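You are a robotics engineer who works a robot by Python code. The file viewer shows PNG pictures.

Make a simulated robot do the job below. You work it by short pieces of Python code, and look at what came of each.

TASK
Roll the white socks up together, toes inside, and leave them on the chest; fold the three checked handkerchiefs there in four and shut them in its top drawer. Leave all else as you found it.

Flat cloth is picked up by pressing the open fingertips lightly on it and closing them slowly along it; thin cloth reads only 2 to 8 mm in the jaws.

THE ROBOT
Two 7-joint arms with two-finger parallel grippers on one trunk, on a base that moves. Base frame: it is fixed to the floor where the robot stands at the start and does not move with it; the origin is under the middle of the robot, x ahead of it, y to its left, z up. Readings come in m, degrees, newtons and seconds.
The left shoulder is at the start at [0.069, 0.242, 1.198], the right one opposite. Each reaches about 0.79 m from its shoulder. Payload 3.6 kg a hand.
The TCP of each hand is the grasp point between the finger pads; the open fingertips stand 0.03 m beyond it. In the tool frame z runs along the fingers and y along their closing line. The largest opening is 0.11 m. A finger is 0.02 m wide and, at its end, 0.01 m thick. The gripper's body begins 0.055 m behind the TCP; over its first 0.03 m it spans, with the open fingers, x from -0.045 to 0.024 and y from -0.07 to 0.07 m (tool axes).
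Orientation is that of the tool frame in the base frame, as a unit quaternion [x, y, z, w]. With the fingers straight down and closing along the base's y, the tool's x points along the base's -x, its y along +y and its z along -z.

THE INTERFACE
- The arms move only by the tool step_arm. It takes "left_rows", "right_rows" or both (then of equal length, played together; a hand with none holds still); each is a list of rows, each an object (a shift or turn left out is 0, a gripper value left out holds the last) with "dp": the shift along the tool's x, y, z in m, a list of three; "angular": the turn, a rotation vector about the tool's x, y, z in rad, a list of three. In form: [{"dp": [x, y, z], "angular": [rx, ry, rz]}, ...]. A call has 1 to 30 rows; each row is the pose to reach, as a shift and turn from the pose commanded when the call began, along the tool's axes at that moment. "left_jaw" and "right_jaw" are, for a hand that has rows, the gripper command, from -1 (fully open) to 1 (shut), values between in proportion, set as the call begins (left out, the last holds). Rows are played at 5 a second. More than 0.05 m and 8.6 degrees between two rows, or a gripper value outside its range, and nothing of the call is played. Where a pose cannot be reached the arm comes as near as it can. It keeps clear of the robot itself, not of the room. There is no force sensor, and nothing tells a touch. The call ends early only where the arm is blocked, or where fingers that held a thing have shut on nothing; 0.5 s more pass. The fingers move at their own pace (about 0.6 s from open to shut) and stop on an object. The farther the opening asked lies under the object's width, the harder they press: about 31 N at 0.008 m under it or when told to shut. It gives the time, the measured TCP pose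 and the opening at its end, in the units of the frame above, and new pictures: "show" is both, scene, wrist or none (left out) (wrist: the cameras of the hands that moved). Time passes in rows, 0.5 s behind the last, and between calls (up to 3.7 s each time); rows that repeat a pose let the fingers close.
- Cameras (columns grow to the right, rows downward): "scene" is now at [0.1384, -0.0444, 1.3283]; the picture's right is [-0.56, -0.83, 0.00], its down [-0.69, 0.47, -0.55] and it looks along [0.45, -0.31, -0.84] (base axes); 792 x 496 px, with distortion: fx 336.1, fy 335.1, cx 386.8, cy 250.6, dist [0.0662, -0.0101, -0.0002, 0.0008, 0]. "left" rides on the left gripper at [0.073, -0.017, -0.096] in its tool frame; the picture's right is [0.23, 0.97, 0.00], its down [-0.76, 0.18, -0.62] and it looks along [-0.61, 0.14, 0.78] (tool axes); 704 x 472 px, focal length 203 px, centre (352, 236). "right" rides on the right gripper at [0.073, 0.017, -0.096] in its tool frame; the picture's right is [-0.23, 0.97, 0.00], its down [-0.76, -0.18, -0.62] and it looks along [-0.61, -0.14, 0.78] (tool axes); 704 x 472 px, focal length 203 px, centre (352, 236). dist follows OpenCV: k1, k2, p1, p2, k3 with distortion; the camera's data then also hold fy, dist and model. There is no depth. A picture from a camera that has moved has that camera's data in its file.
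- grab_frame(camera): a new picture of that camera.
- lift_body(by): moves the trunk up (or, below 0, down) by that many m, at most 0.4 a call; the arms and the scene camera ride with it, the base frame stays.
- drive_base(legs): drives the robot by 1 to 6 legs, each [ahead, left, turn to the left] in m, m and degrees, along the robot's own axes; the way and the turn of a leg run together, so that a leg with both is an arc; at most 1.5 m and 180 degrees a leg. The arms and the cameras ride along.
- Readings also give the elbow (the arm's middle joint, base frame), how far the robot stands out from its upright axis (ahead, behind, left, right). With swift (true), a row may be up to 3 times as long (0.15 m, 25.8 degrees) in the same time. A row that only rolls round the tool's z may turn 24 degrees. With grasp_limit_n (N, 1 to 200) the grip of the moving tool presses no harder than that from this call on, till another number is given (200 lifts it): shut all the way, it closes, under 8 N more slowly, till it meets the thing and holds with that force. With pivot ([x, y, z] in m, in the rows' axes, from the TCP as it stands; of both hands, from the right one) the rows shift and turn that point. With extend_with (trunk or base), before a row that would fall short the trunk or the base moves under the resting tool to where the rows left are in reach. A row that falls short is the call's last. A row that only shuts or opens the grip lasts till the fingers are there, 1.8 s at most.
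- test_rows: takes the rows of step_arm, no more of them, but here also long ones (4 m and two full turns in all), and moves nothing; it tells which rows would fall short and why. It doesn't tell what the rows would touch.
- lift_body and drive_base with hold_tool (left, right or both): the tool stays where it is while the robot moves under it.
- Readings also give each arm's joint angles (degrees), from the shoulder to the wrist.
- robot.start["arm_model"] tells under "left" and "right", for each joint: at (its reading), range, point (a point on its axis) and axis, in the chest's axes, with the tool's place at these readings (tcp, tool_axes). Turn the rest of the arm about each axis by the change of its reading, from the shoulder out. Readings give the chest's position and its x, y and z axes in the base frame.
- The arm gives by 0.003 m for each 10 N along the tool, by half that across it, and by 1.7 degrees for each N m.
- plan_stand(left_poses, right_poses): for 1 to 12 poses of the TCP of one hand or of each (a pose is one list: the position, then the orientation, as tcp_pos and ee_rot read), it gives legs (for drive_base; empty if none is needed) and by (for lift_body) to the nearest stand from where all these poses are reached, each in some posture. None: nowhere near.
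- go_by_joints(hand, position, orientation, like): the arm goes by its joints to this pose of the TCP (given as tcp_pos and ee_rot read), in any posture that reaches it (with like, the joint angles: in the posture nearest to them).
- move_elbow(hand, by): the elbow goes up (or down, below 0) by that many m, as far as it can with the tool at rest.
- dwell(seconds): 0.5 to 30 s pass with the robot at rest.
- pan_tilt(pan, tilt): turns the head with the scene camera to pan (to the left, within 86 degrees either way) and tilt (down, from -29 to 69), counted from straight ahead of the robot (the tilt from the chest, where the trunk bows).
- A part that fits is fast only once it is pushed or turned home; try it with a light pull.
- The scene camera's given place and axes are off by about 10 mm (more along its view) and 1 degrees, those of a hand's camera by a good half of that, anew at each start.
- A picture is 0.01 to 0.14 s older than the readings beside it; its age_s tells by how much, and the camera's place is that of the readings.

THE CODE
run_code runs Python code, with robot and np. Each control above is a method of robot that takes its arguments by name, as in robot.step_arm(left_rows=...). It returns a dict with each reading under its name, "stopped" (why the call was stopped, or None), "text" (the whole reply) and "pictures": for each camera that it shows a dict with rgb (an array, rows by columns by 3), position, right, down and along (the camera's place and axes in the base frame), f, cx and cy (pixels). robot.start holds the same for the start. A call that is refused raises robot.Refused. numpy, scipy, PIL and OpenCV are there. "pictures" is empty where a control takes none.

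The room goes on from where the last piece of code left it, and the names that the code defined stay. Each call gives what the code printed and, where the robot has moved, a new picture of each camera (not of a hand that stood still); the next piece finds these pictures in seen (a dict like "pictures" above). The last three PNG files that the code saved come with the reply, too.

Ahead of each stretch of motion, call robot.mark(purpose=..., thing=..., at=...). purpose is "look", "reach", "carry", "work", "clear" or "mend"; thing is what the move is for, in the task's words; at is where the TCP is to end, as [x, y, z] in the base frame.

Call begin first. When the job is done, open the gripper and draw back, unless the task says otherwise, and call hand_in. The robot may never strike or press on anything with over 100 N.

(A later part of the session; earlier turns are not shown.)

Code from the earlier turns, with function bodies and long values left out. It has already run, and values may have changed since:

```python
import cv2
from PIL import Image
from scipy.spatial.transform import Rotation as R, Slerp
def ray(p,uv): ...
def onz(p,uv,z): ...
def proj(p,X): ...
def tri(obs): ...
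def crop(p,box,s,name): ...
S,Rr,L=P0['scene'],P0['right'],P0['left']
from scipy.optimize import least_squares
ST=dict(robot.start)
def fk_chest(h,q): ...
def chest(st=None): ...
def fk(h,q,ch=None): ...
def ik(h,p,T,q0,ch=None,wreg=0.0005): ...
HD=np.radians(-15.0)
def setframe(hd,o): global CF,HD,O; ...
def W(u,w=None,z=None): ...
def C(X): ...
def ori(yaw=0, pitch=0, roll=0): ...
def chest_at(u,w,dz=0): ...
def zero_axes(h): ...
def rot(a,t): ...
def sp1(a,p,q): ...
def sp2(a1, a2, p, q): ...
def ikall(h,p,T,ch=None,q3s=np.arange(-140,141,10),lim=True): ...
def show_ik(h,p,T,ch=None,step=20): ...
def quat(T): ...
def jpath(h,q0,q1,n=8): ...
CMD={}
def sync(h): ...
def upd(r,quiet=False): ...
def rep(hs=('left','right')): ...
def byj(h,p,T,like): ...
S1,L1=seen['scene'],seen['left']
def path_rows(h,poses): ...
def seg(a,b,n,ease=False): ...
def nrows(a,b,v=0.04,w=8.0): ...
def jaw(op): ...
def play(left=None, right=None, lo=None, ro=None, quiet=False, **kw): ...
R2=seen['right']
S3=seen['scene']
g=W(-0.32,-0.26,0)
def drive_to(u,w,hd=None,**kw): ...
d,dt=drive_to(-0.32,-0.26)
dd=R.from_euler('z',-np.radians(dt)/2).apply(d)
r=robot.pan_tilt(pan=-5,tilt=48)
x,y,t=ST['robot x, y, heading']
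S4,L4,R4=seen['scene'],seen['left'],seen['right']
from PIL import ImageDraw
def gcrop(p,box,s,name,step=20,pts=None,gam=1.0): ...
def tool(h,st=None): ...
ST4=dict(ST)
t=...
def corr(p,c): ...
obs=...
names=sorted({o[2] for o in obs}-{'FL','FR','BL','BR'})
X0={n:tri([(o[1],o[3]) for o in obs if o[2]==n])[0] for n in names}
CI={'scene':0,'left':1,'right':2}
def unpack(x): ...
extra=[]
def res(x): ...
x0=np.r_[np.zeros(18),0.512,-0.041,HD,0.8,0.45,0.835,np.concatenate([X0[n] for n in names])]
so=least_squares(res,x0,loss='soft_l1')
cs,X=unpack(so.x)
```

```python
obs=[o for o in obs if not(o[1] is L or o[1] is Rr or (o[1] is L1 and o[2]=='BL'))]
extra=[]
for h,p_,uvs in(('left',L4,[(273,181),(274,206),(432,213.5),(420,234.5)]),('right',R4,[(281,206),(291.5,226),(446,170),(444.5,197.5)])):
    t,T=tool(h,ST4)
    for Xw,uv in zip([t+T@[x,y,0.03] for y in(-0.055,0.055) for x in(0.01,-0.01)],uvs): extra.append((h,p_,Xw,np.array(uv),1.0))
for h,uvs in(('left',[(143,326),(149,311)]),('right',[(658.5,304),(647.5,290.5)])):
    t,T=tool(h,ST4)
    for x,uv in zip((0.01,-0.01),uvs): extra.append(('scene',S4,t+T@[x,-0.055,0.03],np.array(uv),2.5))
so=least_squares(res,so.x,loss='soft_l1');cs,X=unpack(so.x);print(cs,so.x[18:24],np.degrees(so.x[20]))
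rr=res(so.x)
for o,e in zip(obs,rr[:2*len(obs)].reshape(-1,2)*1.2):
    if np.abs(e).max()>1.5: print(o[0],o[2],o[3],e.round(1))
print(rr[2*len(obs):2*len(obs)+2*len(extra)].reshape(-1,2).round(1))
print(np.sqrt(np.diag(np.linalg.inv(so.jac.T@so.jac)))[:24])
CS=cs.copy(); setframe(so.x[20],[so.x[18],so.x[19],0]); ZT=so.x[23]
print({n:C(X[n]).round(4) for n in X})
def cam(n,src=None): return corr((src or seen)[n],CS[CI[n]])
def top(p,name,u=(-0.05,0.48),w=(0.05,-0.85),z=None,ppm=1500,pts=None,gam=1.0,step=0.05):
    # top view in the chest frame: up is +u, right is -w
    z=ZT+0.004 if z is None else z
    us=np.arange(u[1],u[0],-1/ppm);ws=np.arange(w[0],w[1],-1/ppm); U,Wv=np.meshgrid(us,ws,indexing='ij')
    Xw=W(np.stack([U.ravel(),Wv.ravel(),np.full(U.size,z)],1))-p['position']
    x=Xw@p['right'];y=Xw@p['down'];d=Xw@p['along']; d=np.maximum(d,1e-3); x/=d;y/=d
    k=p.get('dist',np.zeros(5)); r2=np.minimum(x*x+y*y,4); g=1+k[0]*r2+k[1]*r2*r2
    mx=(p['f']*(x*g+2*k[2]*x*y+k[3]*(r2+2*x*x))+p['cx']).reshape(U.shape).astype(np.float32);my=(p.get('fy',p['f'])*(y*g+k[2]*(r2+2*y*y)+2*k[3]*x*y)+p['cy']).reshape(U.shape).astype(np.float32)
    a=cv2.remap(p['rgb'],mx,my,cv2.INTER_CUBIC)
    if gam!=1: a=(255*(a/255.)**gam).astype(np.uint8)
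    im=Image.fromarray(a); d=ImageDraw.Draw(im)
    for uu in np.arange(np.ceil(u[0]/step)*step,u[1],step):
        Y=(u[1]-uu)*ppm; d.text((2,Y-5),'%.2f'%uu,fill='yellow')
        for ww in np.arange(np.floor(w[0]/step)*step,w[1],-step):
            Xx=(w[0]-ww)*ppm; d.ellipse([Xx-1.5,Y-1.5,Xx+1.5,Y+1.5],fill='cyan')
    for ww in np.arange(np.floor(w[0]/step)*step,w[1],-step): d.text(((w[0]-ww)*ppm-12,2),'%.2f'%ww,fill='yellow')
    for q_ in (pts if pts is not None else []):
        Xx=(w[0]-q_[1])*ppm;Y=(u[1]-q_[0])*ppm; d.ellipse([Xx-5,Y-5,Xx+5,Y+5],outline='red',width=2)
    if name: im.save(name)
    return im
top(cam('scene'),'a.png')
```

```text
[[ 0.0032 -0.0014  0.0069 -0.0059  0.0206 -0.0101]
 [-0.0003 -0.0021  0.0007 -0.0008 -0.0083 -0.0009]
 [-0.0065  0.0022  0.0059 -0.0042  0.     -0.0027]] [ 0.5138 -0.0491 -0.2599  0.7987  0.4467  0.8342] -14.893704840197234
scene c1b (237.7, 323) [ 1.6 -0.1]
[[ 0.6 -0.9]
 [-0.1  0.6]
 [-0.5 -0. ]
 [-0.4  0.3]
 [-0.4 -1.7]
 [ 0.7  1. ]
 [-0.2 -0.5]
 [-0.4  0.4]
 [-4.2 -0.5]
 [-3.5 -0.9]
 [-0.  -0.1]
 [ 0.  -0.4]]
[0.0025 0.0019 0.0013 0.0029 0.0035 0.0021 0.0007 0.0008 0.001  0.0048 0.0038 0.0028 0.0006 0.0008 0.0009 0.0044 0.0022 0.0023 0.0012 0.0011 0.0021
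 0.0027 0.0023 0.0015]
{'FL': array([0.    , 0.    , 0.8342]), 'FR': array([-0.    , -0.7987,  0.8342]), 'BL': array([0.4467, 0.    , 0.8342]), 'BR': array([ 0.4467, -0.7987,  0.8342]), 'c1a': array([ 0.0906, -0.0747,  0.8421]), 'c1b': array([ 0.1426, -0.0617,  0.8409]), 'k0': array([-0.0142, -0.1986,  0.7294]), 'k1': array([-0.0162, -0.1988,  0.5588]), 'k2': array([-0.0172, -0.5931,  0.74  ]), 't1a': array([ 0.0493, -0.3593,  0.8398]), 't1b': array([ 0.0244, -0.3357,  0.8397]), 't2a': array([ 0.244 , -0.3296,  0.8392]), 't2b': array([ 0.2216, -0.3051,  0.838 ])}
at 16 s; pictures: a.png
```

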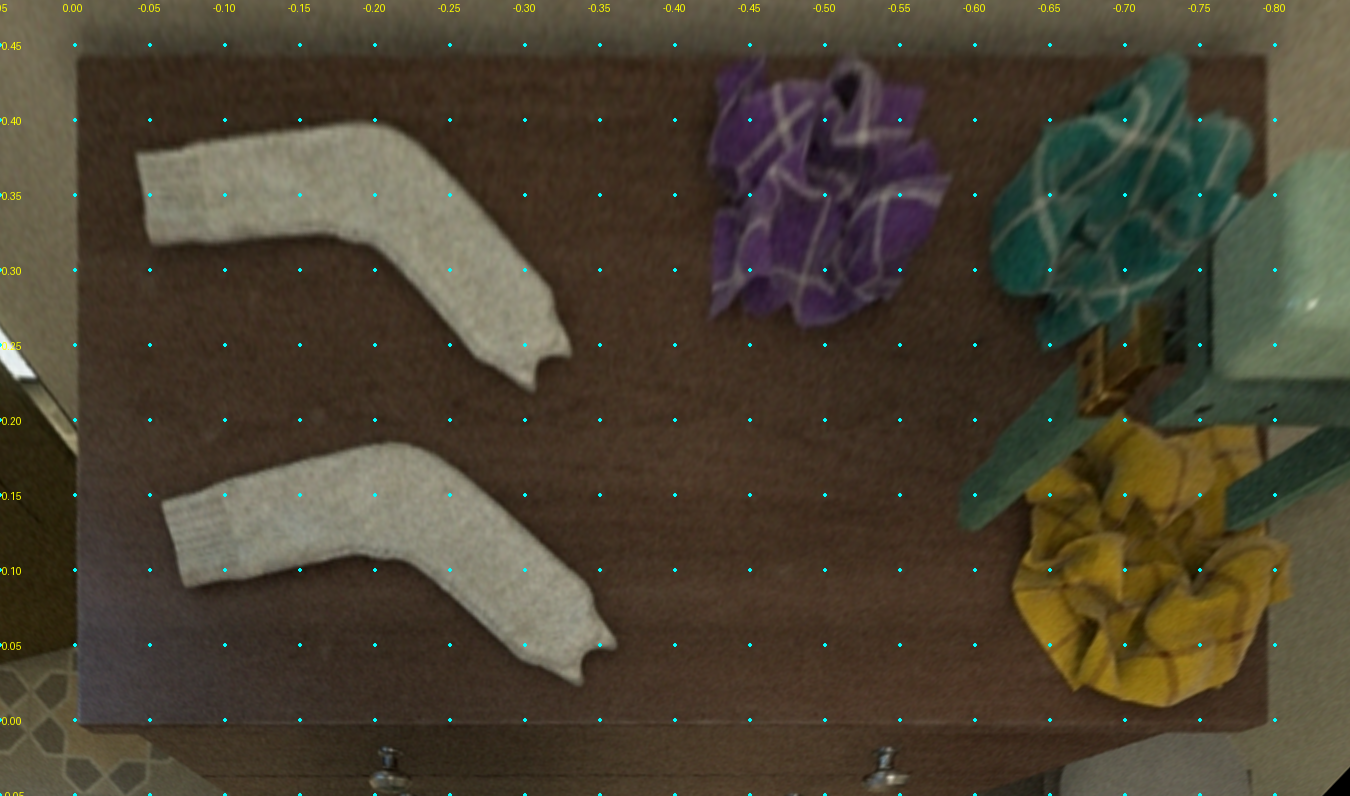

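```python
from scipy.interpolate import PchipInterpolator
def tip(u,w,dz,T):
    # pose whose fingertip centre is at (u,w), dz above the chest's top
    return (W(u,w,ZT+dz)-0.03*T[:,2],T)
def _curve(keys):
    d=[0]
    for a,b in zip(keys[:-1],keys[1:]):
        d.append(d[-1]+max(np.linalg.norm(b[0]-a[0]),R.from_matrix(a[1].T@b[1]).magnitude()*0.3,1e-4))
    d=np.array(d); P=PchipInterpolator(d,np.array([k[0] for k in keys])); Sl=Slerp(d,R.from_matrix(np.array([k[1] for k in keys])))
    return d[-1],lambda s:(P(min(s,1)*d[-1]),Sl(min(s,1)*d[-1]*(1-1e-12)).as_matrix())
def prof(n,e=0.5):
    s=np.arange(1,n+1)/n; return (1-e)*s+e*s*s*(3-2*s)
def okrows(st,ps,v,w):
    l=[st]+ps
    return all(np.linalg.norm(b[0]-a[0])<=v and np.degrees(R.from_matrix(a[1].T@b[1]).magnitude())<=w for a,b in zip(l[:-1],l[1:]))
def plan(left=None,right=None,v=0.046,w=8.3,e=0.5,n=1):
    cv={h:_curve([CMD[h]]+list(k))[1] for h,k in(('left',left),('right',right)) if k}
    while True:
        out={h:[cv[h](s) for s in prof(n,e)] for h in cv}
        if all(okrows(CMD[h],out[h],v,w) for h in out): return out
        n+=1
def test(pl):
    a={}
    for h in pl:
        ps=pl[h]
        if len(ps)>30: ps=[ps[int(round(i))] for i in np.linspace(0,len(ps)-1,30)]
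        a[h+'_rows']=path_rows(h,ps)
    r=robot.test_rows(**a); return r['text']
def go(left=None,right=None,lo=None,ro=None,v=0.046,w=8.3,e=0.5,n=1,check=True,**kw):
    pl=plan(left,right,v,w,e,n)
    if check:
        t=test(pl)
        if 'short' in t and 'none' not in t.lower()[:200]: print('TEST:',t)
    return play(pl.get('left'),pl.get('right'),lo,ro,**kw)
TL=ori(-7,12);TR=ori(-48,0)
kl=[tip(0.30,-0.06,0.10,TL),tip(0.350,-0.074,0.035,TL)]
kr=[tip(0.23,-0.33,0.11,TR),tip(0.263,-0.290,0.035,TR)]
pl=plan(kl,kr);print(len(pl['left']));print(test(pl))
show_ik('left',*kl[-1]);show_ik('right',*kr[-1])
```

```text
11
every row is in reach
   [ 103.    8. -140.   46.  144.  -59.   35.] elbow [0.06 0.02 1.2 ]
   [  97.   13. -120.   46.  125.  -67.   42.] elbow [0.05 0.04 1.18]
   [  90.   16. -100.   46.  110.  -77.   47.] elbow [0.05 0.05 1.15]
   [ 83.  16. -80.  46.  96. -87.  49.] elbow [0.04 0.05 1.12]
   [ 76.  13. -60.  46.  83. -96.  49.] elbow [0.04 0.04 1.09]
   [  76.   13.  -60.   46. -155.   96.  171.] elbow [0.04 0.04 1.09]
   [  70.    8.  -40.   46.   68. -103.   46.] elbow [0.03 0.02 1.07]
   [  66.    2.  -20.   46.   52. -109.   41.] elbow [ 0.02 -0.01  1.05]
   [ 66.   2. -20.  46. 162. 109. 151.] elbow [ 0.02 -0.01  1.05]
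   [  64.   -6.    0.   46.   33. -110.   33.] elbow [ 0.02 -0.04  1.05]
   [ 64.  -6.   0.  46. 141. 110. 142.] elbow [ 0.02 -0.04  1.05]
   [  66.  -14.   20.   46.   12. -107.   23.] elbow [ 0.02 -0.08  1.06]
   [ 66. -14.  20.  46. 123. 107. 135.] elbow [ 0.02 -0.08  1.06]
   [  70.  -21.   40.   46.   -9. -102.   14.] elbow [ 0.02 -0.1   1.08]
   [ 70. -21.  40.  46. 108. 102. 131.] elbow [ 0.02 -0.1   1.08]
   [ 103.  -21.  140.   46. -110.  -59.   -6.] elbow [ 0.04 -0.1   1.2 ]
   [103. -21. 140.  46.  38.  59. 142.] elbow [ 0.04 -0.1   1.2 ]
   [ 106.   -6. -140.   51.  153.  -70.  108.] elbow [ 0.05 -0.44  1.22]
   [ 106.   -6. -140.   51.  -66.   70. -111.] elbow [ 0.05 -0.44  1.22]
   [  99.   -0. -120.   51.  134.  -80.  117.] elbow [ 0.06 -0.47  1.19]
   [  99.   -0. -120.   51.  -92.   80. -109.] elbow [ 0.06 -0.47  1.19]
   [  90.    3. -100.   51.  118.  -92.  124.] elbow [ 0.05 -0.48  1.15]
   [  90.    3. -100.   51. -117.   92. -111.] elbow [ 0.05 -0.48  1.15]
   [  82.    3.  -80.   51.  105. -105.  128.] elbow [ 0.05 -0.48  1.12]
   [  82.    3.  -80.   51. -141.  105. -118.] elbow [ 0.05 -0.48  1.12]
   [  73.   -0.  -60.   51.   91. -117.  129.] elbow [ 0.03 -0.47  1.08]
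   [  66.   -6.  -40.   51.   76. -127.  128.] elbow [ 0.02 -0.44  1.06]
   [  62.  -14.  -20.   51.   57. -133.  122.] elbow [ 0.   -0.41  1.04]
   [  62.  -14.  -20.   51.  140.  133. -156.] elbow [ 0.   -0.41  1.04]
at 16 s; pictures: scene
```

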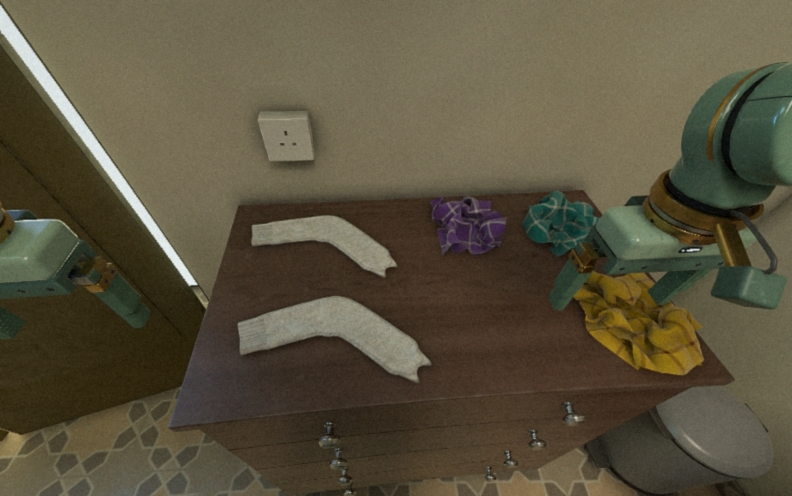

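```python
def go(left=None,right=None,lo=None,ro=None,v=0.046,w=8.3,e=0.5,n=1,check=True,**kw):
    pl=plan(left,right,v,w,e,n)
    if check:
        t=test(pl)
        if not t.startswith('every row is in reach'): raise RuntimeError('TEST: '+t)
    return play(pl.get('left'),pl.get('right'),lo,ro,**kw)
def mark(purpose,thing,k): robot.mark(purpose=purpose,thing=thing,at=[float(x) for x in k[0]])
TL=ori(7,12);TR=ori(-48,0)
kl=[tip(0.30,-0.06,0.10,TL),tip(0.351,-0.076,0.03,TL)]
kr=[tip(0.23,-0.33,0.11,TR),tip(0.265,-0.288,0.03,TR)]
mark('reach','white socks',kl[-1])
go(kl,kr,lo=0.036,ro=0.036,n=13)
```

```text
left err [ 0.0001  0.0009 -0.0004] deg 0.3
right err [-0.0003 -0.      0.0002] deg 0.2
left C [ 0.3449 -0.0759  0.8932] z [ 0.2   0.02 -0.98] y [-0.12  0.99 -0.  ] open 0.0358 q [ 81  13 -76  43  91 -89  64]
right C [ 0.2647 -0.288   0.8944] z [ 0. -0. -1.] y [0.74 0.67 0.  ] open 0.0363 q [  84    2  -87   49  109 -100  126]
t 18.9 chest [0.1827, -0.2219, 1.2005]
at 19 s; pictures: scene, right, left
```

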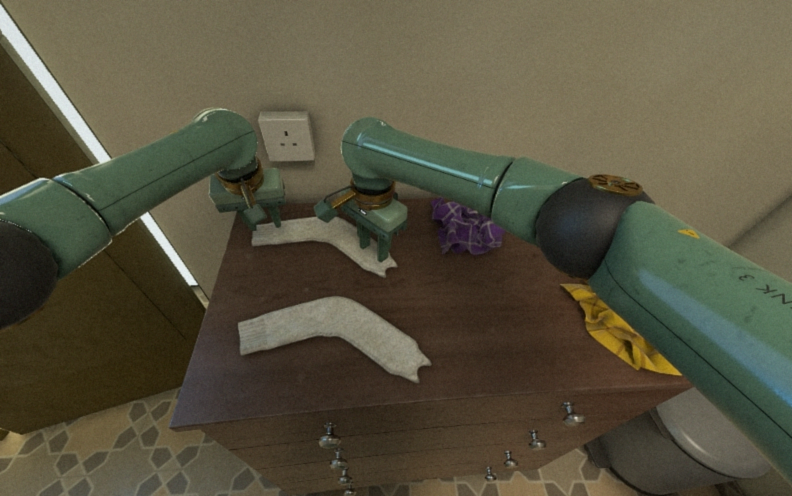

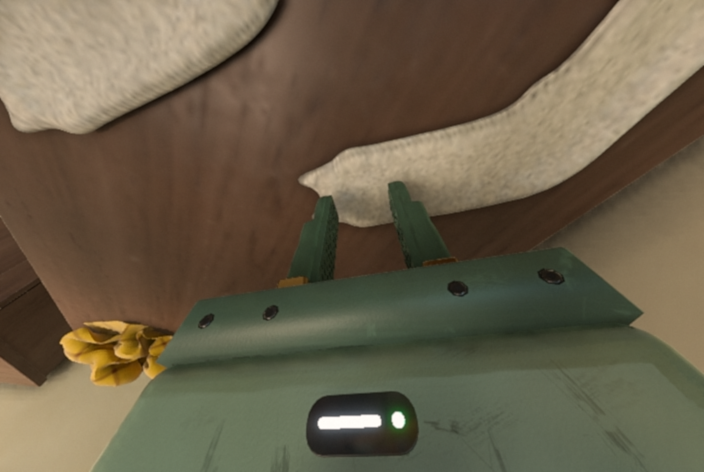

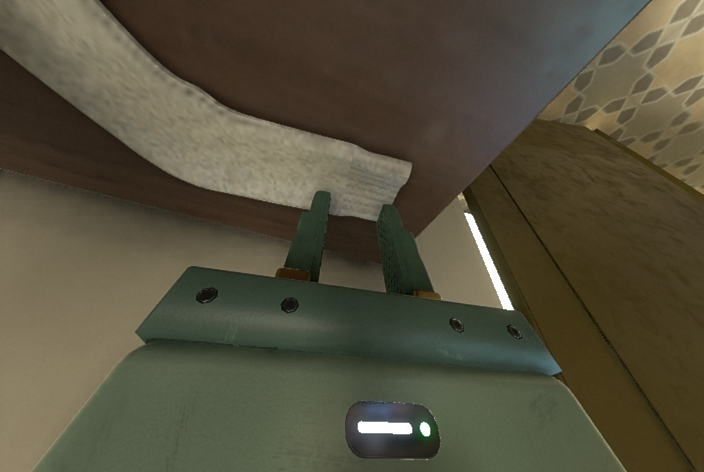

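```python
def foot(h,dz=0,pose=None,op=None):
    p_,T=pose or tool(h); op=ST[h+'_opening'] if op is None else op; out=[]
    for s in(-1,1):
        for y in(op/2,op/2+0.01):
            for x in(-0.01,0.01): out.append(C(p_+T@[x,s*y,0.03]))
    return np.array(out)
def side(ims,name):
    Wd=sum(i.width for i in ims);H=max(i.height for i in ims); im=Image.new('RGB',(Wd,H));x=0
    for i in ims: im.paste(i,(x,0));x+=i.width
    im.save(name)
side([top(cam('left'),None,(0.25,0.46),(0.02,-0.24),ppm=2500,pts=foot('left')),top(cam('right'),None,(0.12,0.38),(-0.15,-0.4),ppm=2500,pts=foot('right'))],'a.png')
```

```text
at 19 s; pictures: a.png
```

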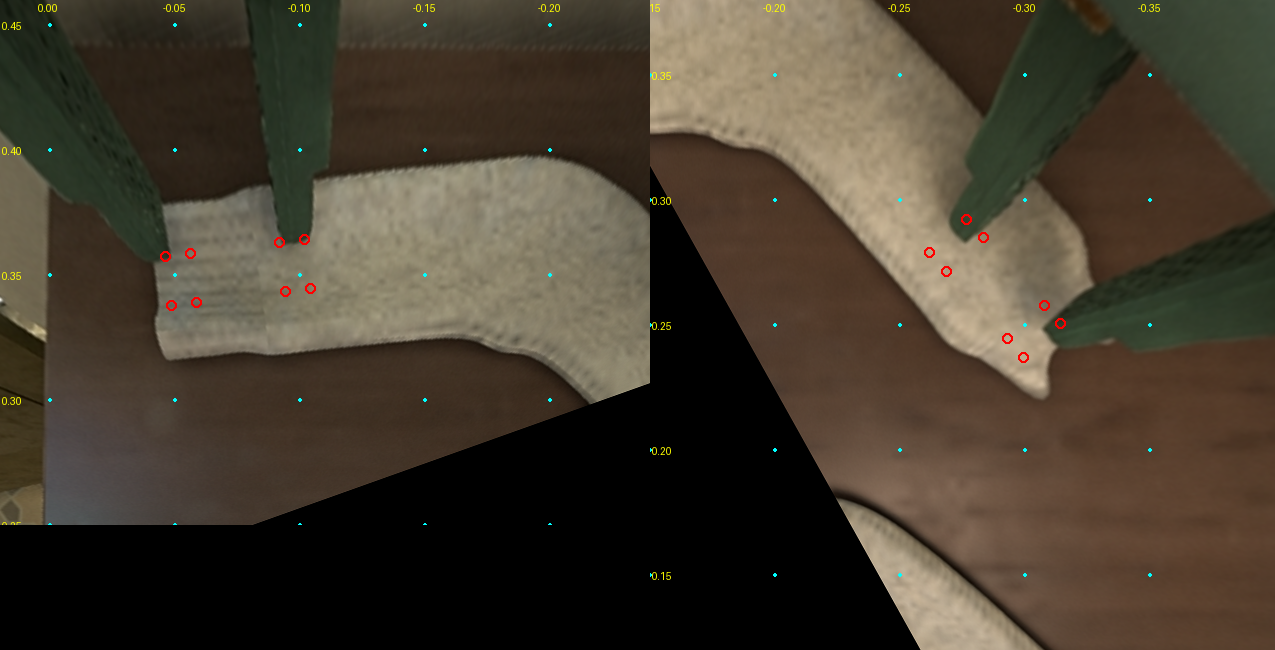

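```python
kl=[tip(0.351,-0.076,0.002,TL)];kr=[tip(0.267,-0.286,0.000,TR)]
mark('reach','white socks',kl[-1])
go(kl,kr,n=4,e=0.8)
```

```text
left err [-0.0004  0.0002  0.0069] deg 0.3
right err [-0.0008  0.      0.0087] deg 0.6
left C [ 0.3444 -0.0765  0.8725] z [ 0.21  0.03 -0.98] y [-0.12  0.99  0.  ] open 0.0358 q [ 79  11 -76  39  89 -86  60]
right C [ 0.2662 -0.286   0.8729] z [ 0.01  0.   -1.  ] y [0.74 0.67 0.01] open 0.0363 q [ 82   0 -87  44 106 -96 122]
t 20.1 chest [0.1797, -0.2215, 1.2012]
at 20 s; pictures: scene, right, left
```

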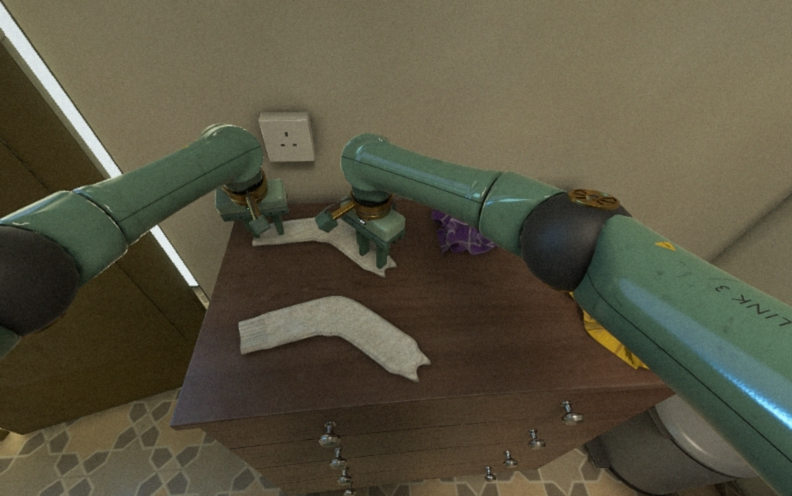

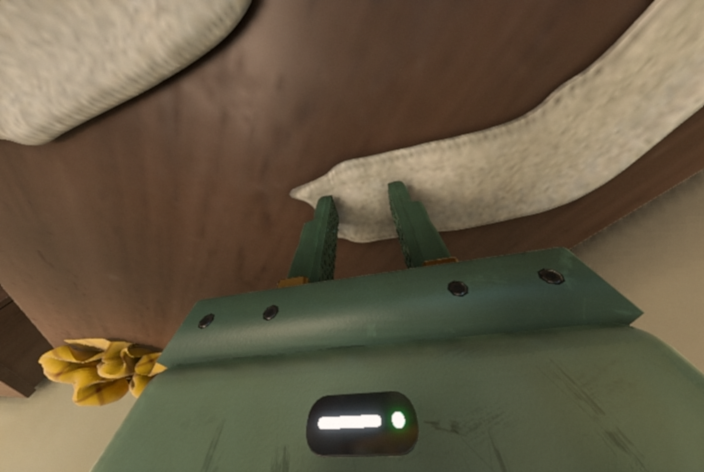

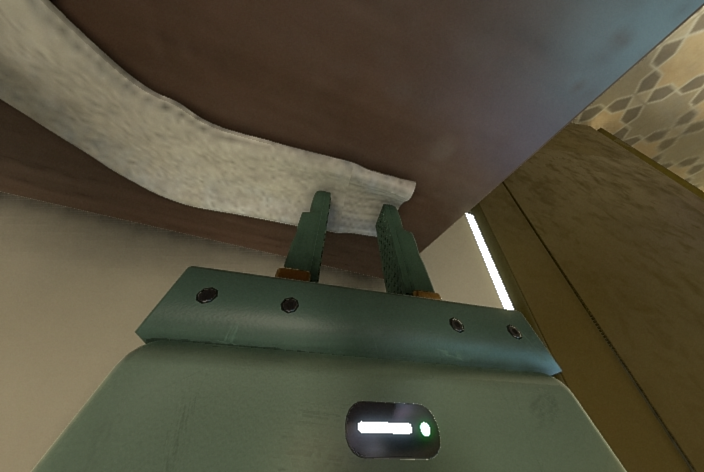

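```python
a=tip(0.351,-0.076,0.0072,TL);b=tip(0.267,-0.286,0.0068,TR)
play([a]*7,[b]*7,lo=0,ro=0,grasp_limit_n=7)
```

```text
left err [-0.0001  0.0003  0.0018] deg 0.1
right err [0.0001 0.0011 0.0023] deg 0.3
left C [ 0.3447 -0.0765  0.8726] z [ 0.21  0.03 -0.98] y [-0.12  0.99  0.  ] open 0.0036 q [ 79  12 -76  40  89 -86  61]
right C [ 0.2671 -0.2849  0.8733] z [ 0. -0. -1.] y [ 0.74  0.67 -0.  ] open 0.0034 q [ 82   0 -87  43 106 -97 122]
t 22.9 chest [0.1819, -0.2213, 1.2006]
at 23 s; pictures: scene, right, left
```

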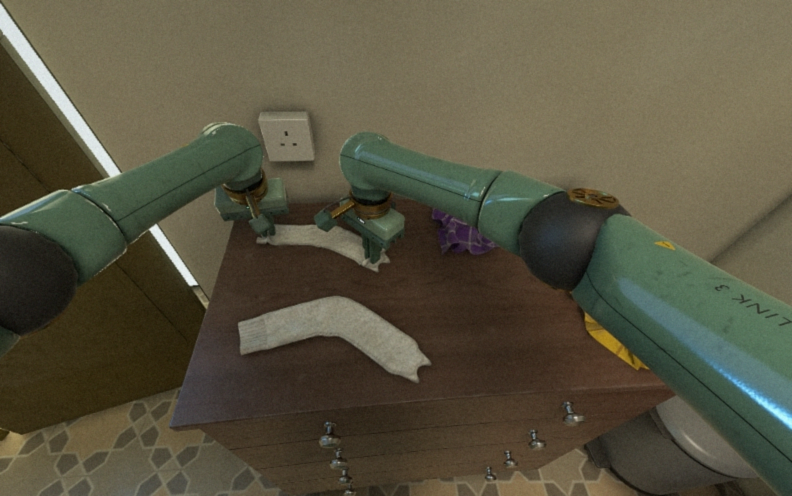

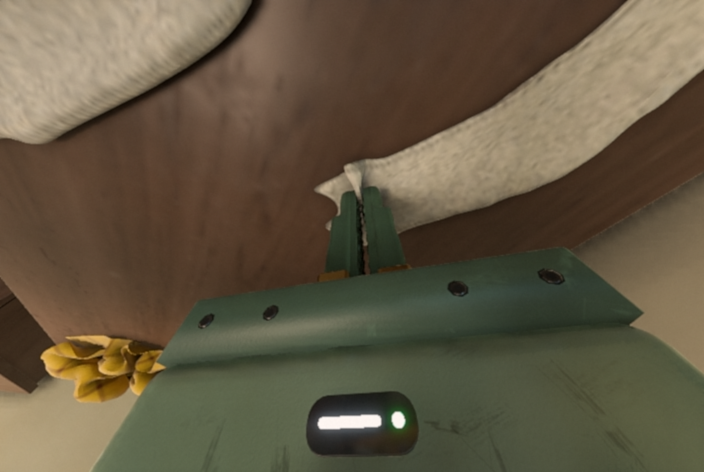

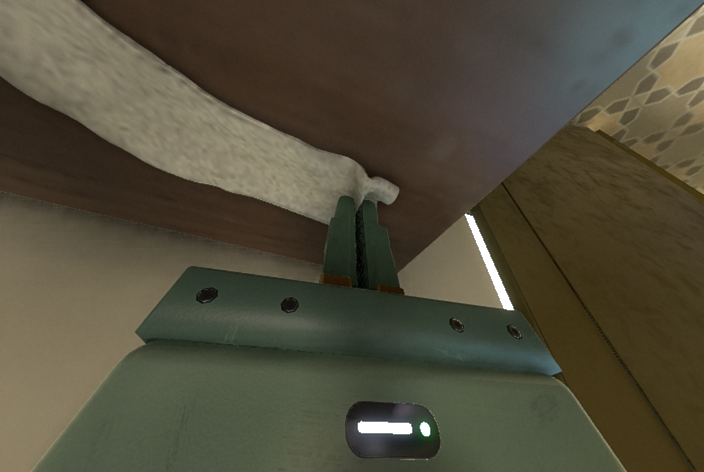

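```python
TL2=ori(13,5);TR2=ori(-42,0)
pl_=np.array([0.124,-0.095])+0.014*np.array([0.22,-0.975]); pr_=np.array([0.0685,-0.313])+0.014*np.array([0.67,0.74])
nn=np.array([0.97,-0.25])
kl=[tip(0.335,-0.085,0.06,TL),tip(*(pl_+0.05*nn),0.075,TL2)]
kr=[tip(0.26,-0.28,0.06,TR),tip(*(pr_+0.05*nn),0.075,TR2)]
mark('carry','white socks',tip(*pl_,0.02,TL2))
go(kl,kr,v=0.035)
```

```text
left err [ 0.0001  0.0005 -0.0003] deg 0.1
right err [-0.0001 -0.0003 -0.0002] deg 0.1
left C [ 0.1731 -0.1213  0.9388] z [ 0.09  0.02 -1.  ] y [-0.22  0.97 -0.  ] open 0.0043 q [  83   31  -83   99  108 -110  115]
right C [ 0.1263 -0.3154  0.939 ] z [ 0. -0. -1.] y [0.67 0.74 0.  ] open 0.0036 q [  89   24  -91  101  114 -105  153]
t 25.3 chest [0.1828, -0.222, 1.2005]
at 25 s; pictures: scene, right, left
```

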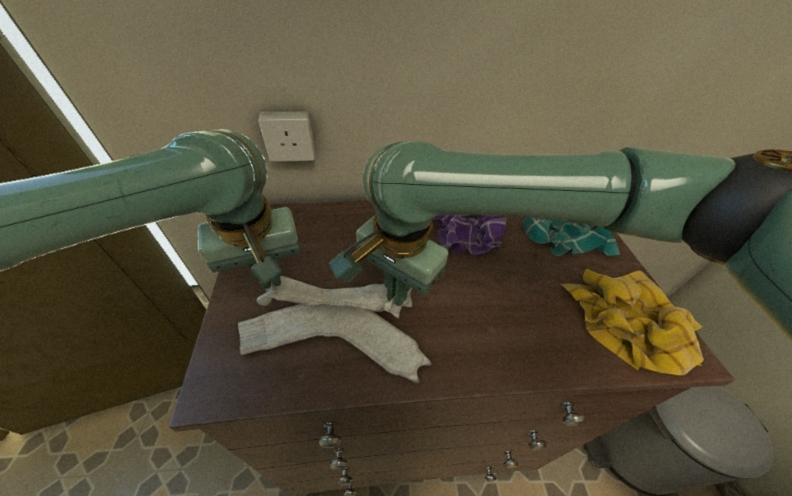

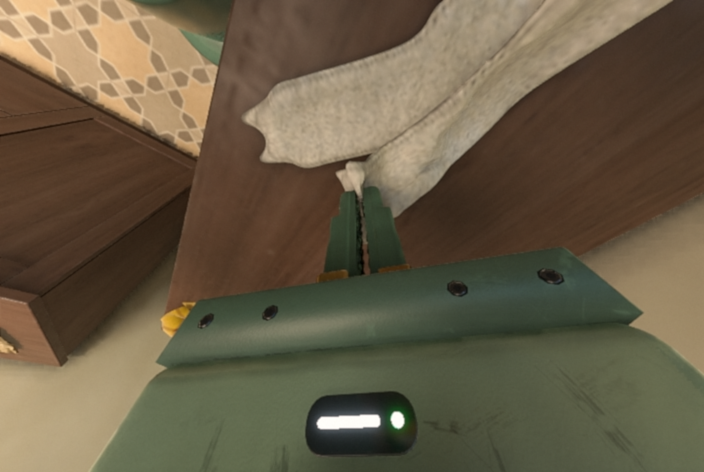

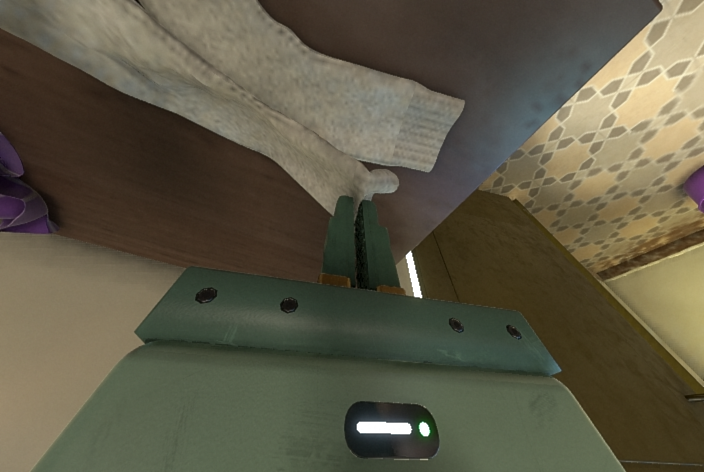

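```python
kl=[tip(*(pl_+0.04*nn),0.045,TL2),tip(*pl_,0.021,TL2)]
kr=[tip(*(pr_+0.04*nn),0.045,TR2),tip(*pr_,0.021,TR2)]
go(kl,kr,v=0.018)
```

```text
left err [-0.0002  0.0003 -0.0004] deg 0.1
right err [-0.0001 -0.0001 -0.    ] deg 0.1
left C [ 0.1243 -0.109   0.8847] z [ 0.09  0.02 -1.  ] y [-0.22  0.97 -0.  ] open 0.0043 q [  76   36  -86  108   98 -105  118]
right C [ 0.0778 -0.3028  0.8852] z [ 0.  0. -1.] y [0.67 0.74 0.  ] open 0.0036 q [  83   23  -96  107  104 -100  160]
t 27.2 chest [0.1826, -0.222, 1.2005]
at 27 s; pictures: scene, right, left
```

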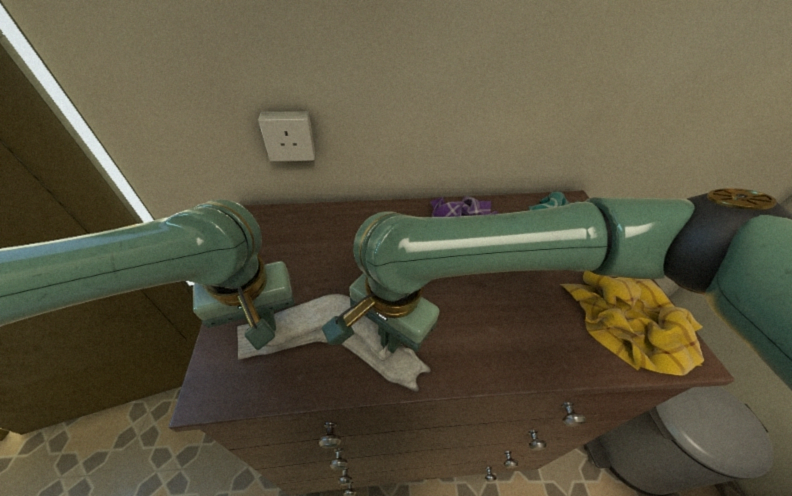

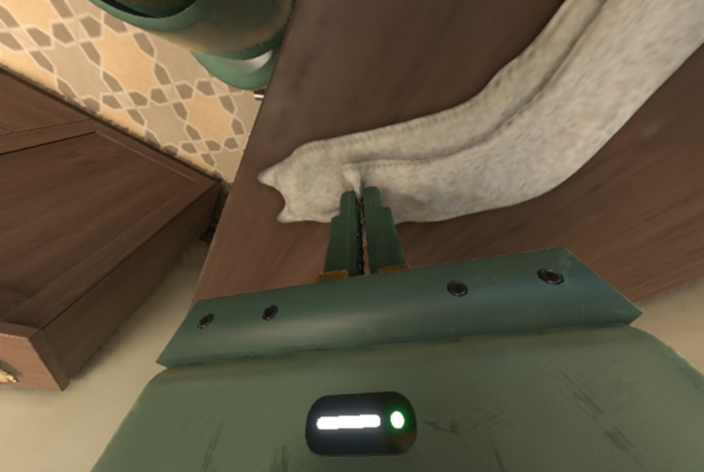

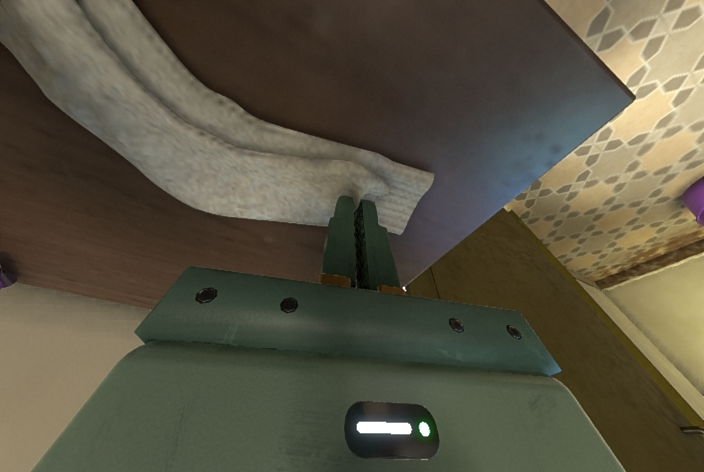

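```python
ZT=0.836
def tops(name,u,w,ppm=2200,z=None,cams=('scene','left','right'),pts=None,gam=1.0):
    side([top(cam(c),None,u,w,z=z,ppm=ppm,pts=pts,gam=gam) for c in cams],name)
a=top(cam('left'),None,(-0.01,0.22),(0.0,-0.4),z=0.845,ppm=2500,pts=foot('left'));a.save('a.png')
a=top(cam('right'),None,(-0.01,0.22),(0.0,-0.4),z=0.845,ppm=2500,pts=foot('right'));a.save('b.png')
```

```text
at 27 s; pictures: a.png, b.png
```

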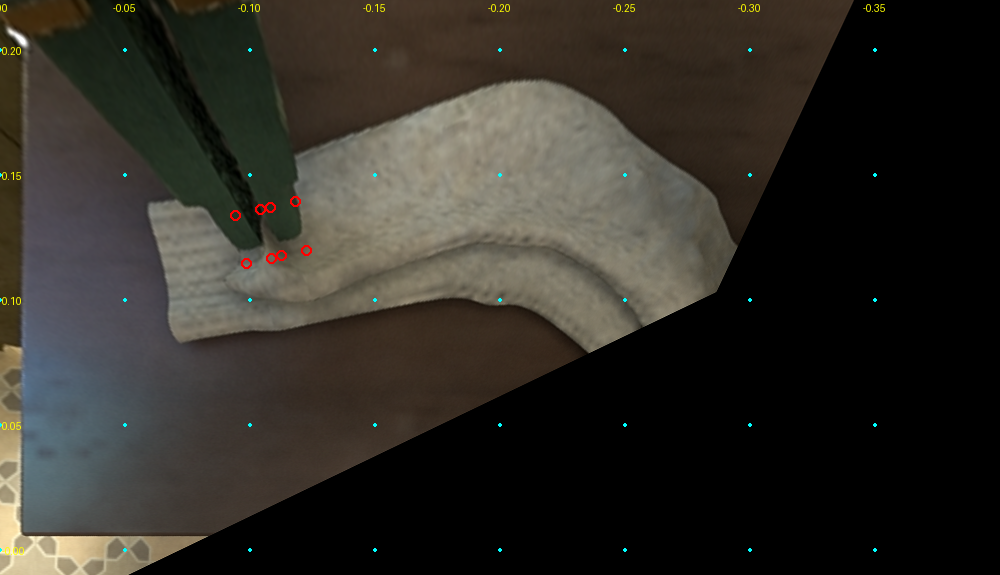

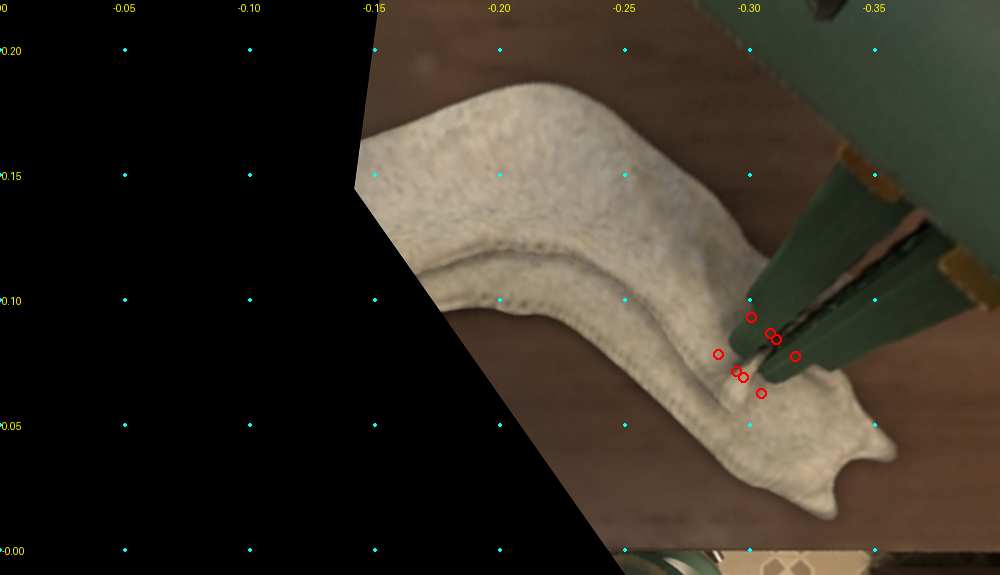

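```python
kl=[tip(0.120,-0.103,0.030,TL2),tip(0.115,-0.101,0.022,TL2)]
kr=[tip(0.068,-0.306,0.030,TR2),tip(0.061,-0.305,0.022,TR2)]
go(kl,kr,v=0.01,quiet=True)
mark('clear','white socks',tip(0.08,-0.36,0.12,TR2))
a=tip(0.115,-0.101,0.024,TL2);b=tip(0.061,-0.305,0.024,TR2)
TLv=ori(13,0)
pl={'left':[a]*2+seg(a,tip(0.112,-0.088,0.045,TLv),5,True),'right':[b]*2+seg(b,tip(0.09,-0.37,0.13,ori(-15,0)),5,True)}
play(pl['left'],pl['right'],lo=0.045,ro=0.045,grasp_limit_n=200)
```

```text
left err [ 0.0008  0.0001 -0.0002] deg 0.4
right err [-0.0006 -0.0006  0.0006] deg 0.4
left C [ 0.1128 -0.0879  0.9108] z [ 0.    0.01 -1.  ] y [-0.22  0.97  0.01] open 0.0442 q [  79   41  -85  111  108 -107  117]
right C [ 0.0894 -0.3706  0.9966] z [ 0.  0. -1.] y [0.25 0.97 0.  ] open 0.0449 q [  94   36  -88  117  123 -111  132]
t 30.3 chest [0.1829, -0.2219, 1.2004]
at 30 s; pictures: scene, right, left
```

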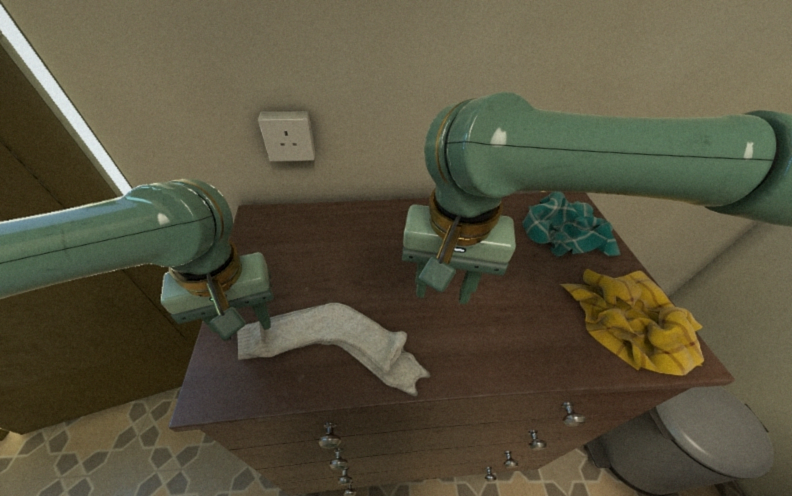

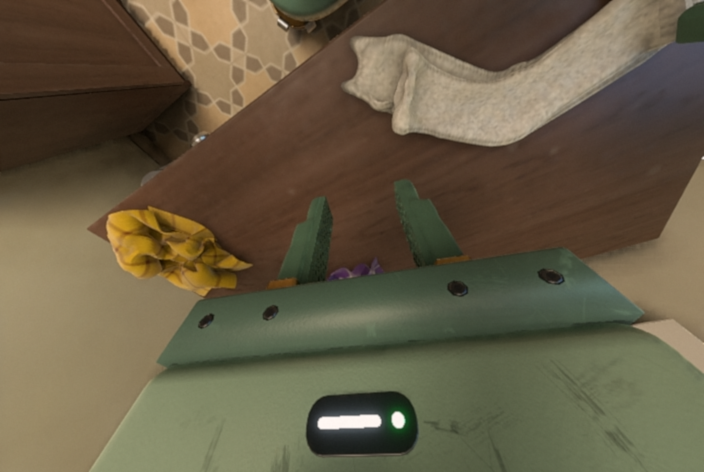

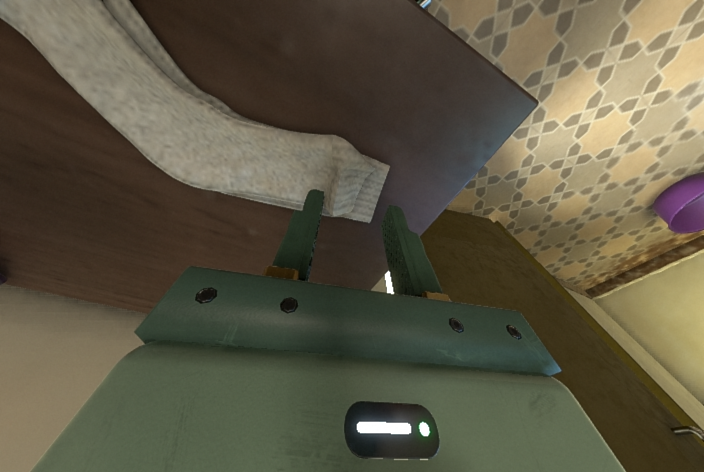

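```python
side([top(cam('left'),None,(0.04,0.2),(-0.02,-0.2),z=0.846,ppm=4000,pts=foot('left')),top(cam('scene'),None,(0.04,0.2),(-0.02,-0.2),z=0.846,ppm=4000)],'a.png')
top(cam('right'),'b.png',(-0.01,0.22),(0.0,-0.4),z=0.846,ppm=3000)
gcrop(seen['left'],(260,110,420,240),7,'c.png')
```

```text
at 30 s; pictures: a.png, b.png, c.png
```

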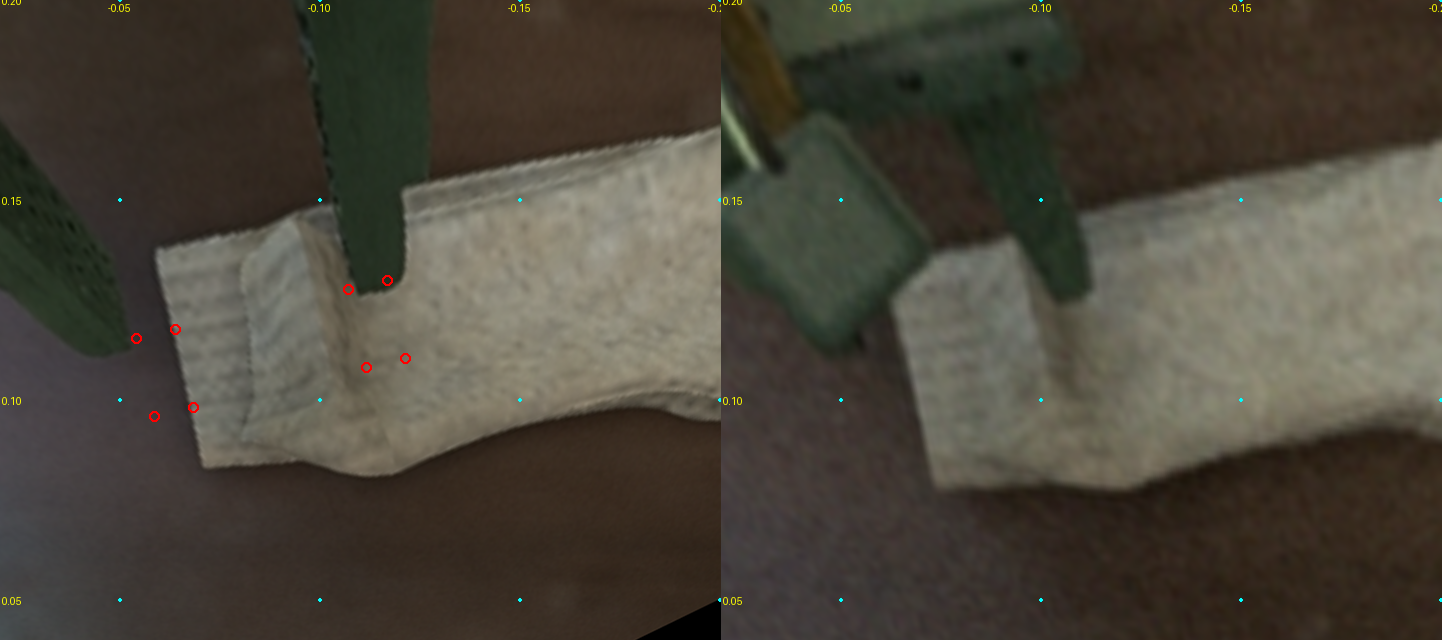

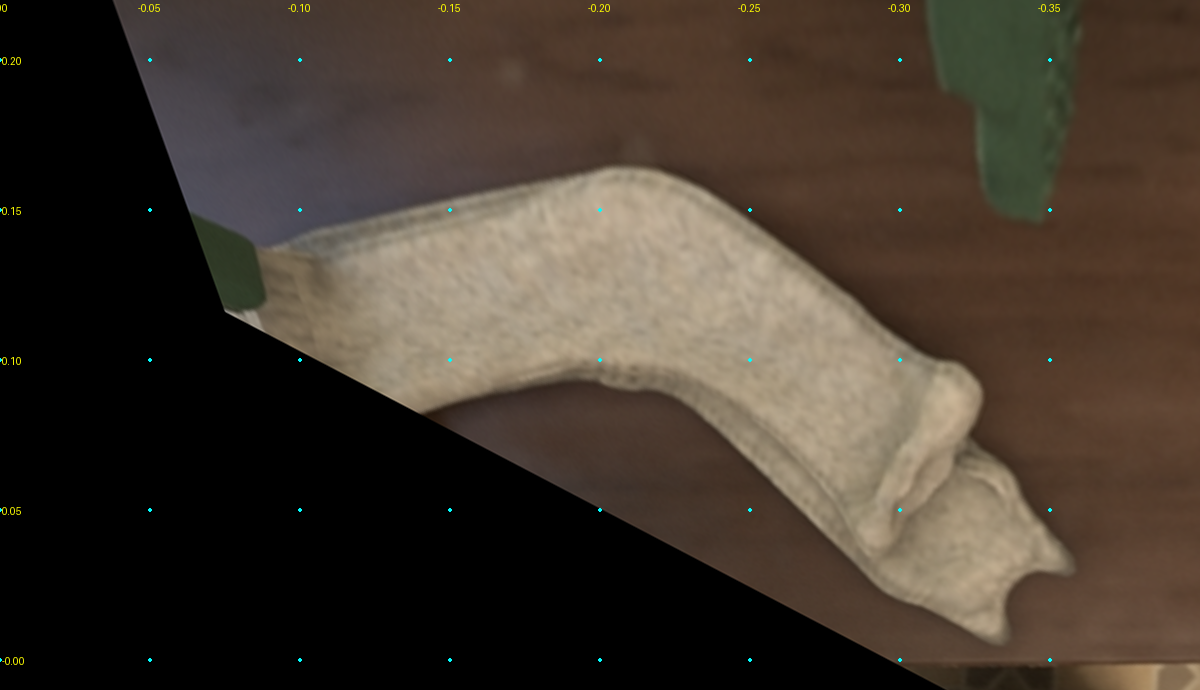

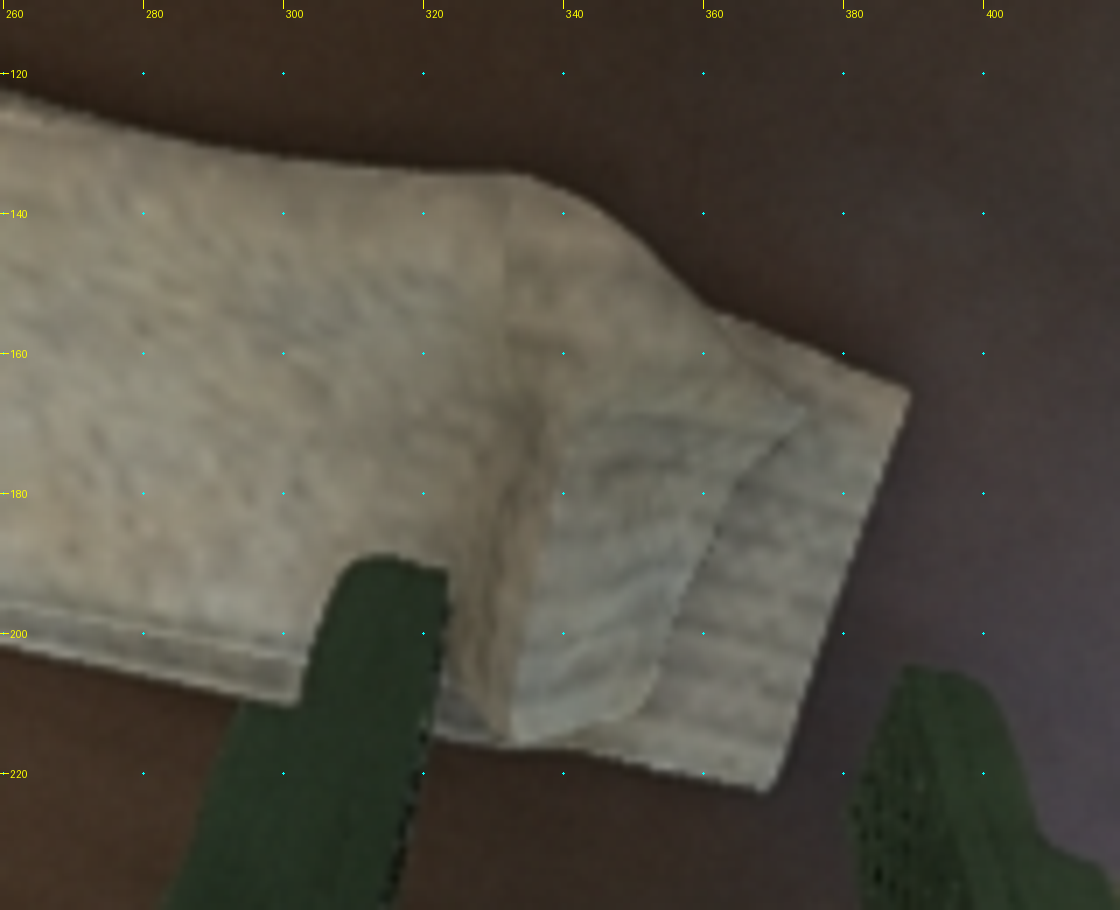

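```python
k=[tip(0.118,-0.113,0.03,TLv),tip(0.118,-0.115,0.010,TLv)]
mark('reach','white socks',k[-1])
go(k,v=0.018,e=0.8)
```

```text
left err [-0.0001  0.      0.    ] deg 0.4
left C [ 0.1179 -0.115   0.876 ] z [ 0.    0.01 -1.  ] y [-0.22  0.97  0.01] open 0.0442 q [  76   35  -86  105  103 -104  116]
t 31.5 chest [0.1828, -0.222, 1.2004]
at 31 s; pictures: scene, left
```

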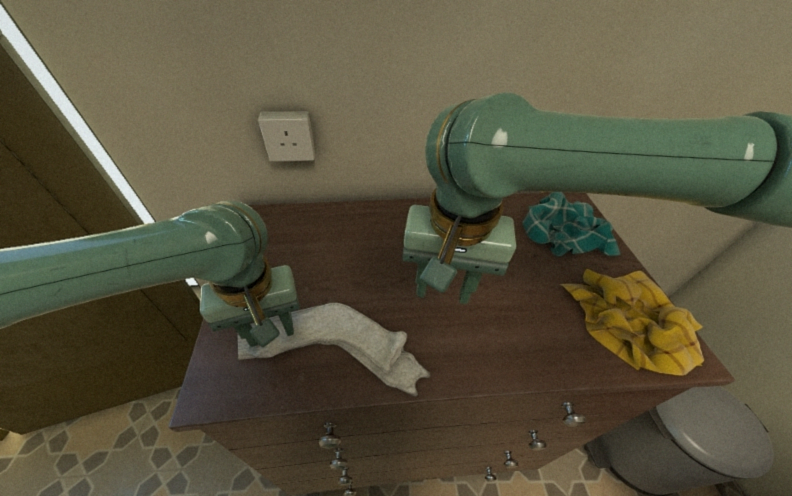

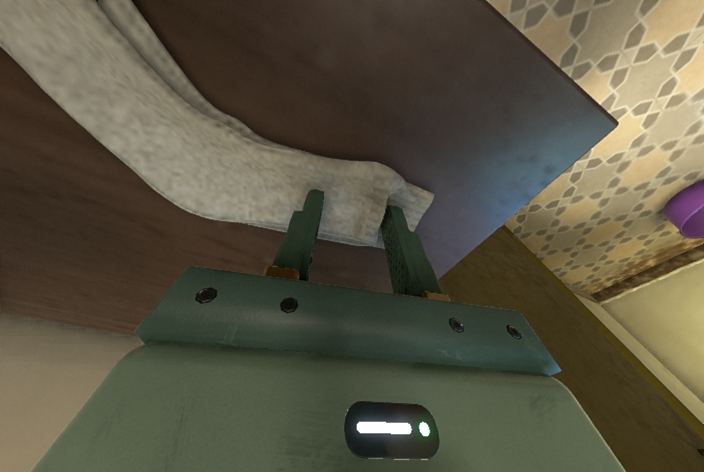

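```python
go([tip(0.118,-0.115,0.005,TLv)],n=2)
```

```text
left err [ 0.0005 -0.0003  0.0015] deg 0.4
left C [ 0.1185 -0.1153  0.8725] z [ 0.    0.01 -1.  ] y [-0.22  0.97  0.01] open 0.0442 q [  75   35  -86  105  102 -104  116]
t 32.4 chest [0.1825, -0.222, 1.2004]
at 32 s; pictures: scene, left
```

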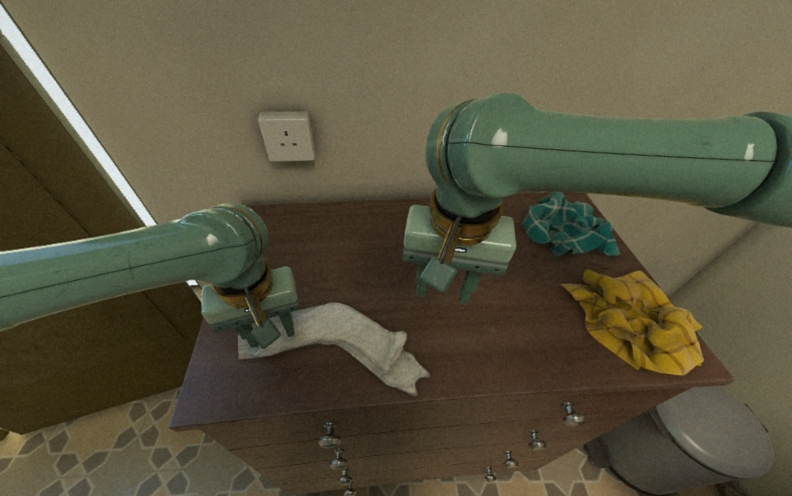

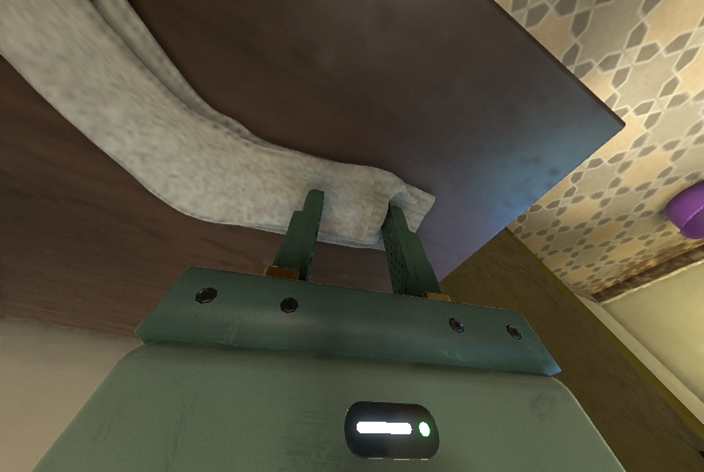

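```python
play([tip(0.118,-0.115,0.0045,TLv)]*7,lo=0,grasp_limit_n=7)
gcrop(seen['left'],(260,110,440,260),6,'c.png')
```

```text
left err [ 0.0003 -0.0004  0.0018] deg 0.5
left C [ 0.1183 -0.1154  0.8723] z [ 0.01  0.   -1.  ] y [-0.22  0.97  0.  ] open 0.0125 q [  75   35  -86  105  102 -104  116]
t 36.1 chest [0.1824, -0.222, 1.2004]
at 36 s; pictures: scene, left, c.png
```

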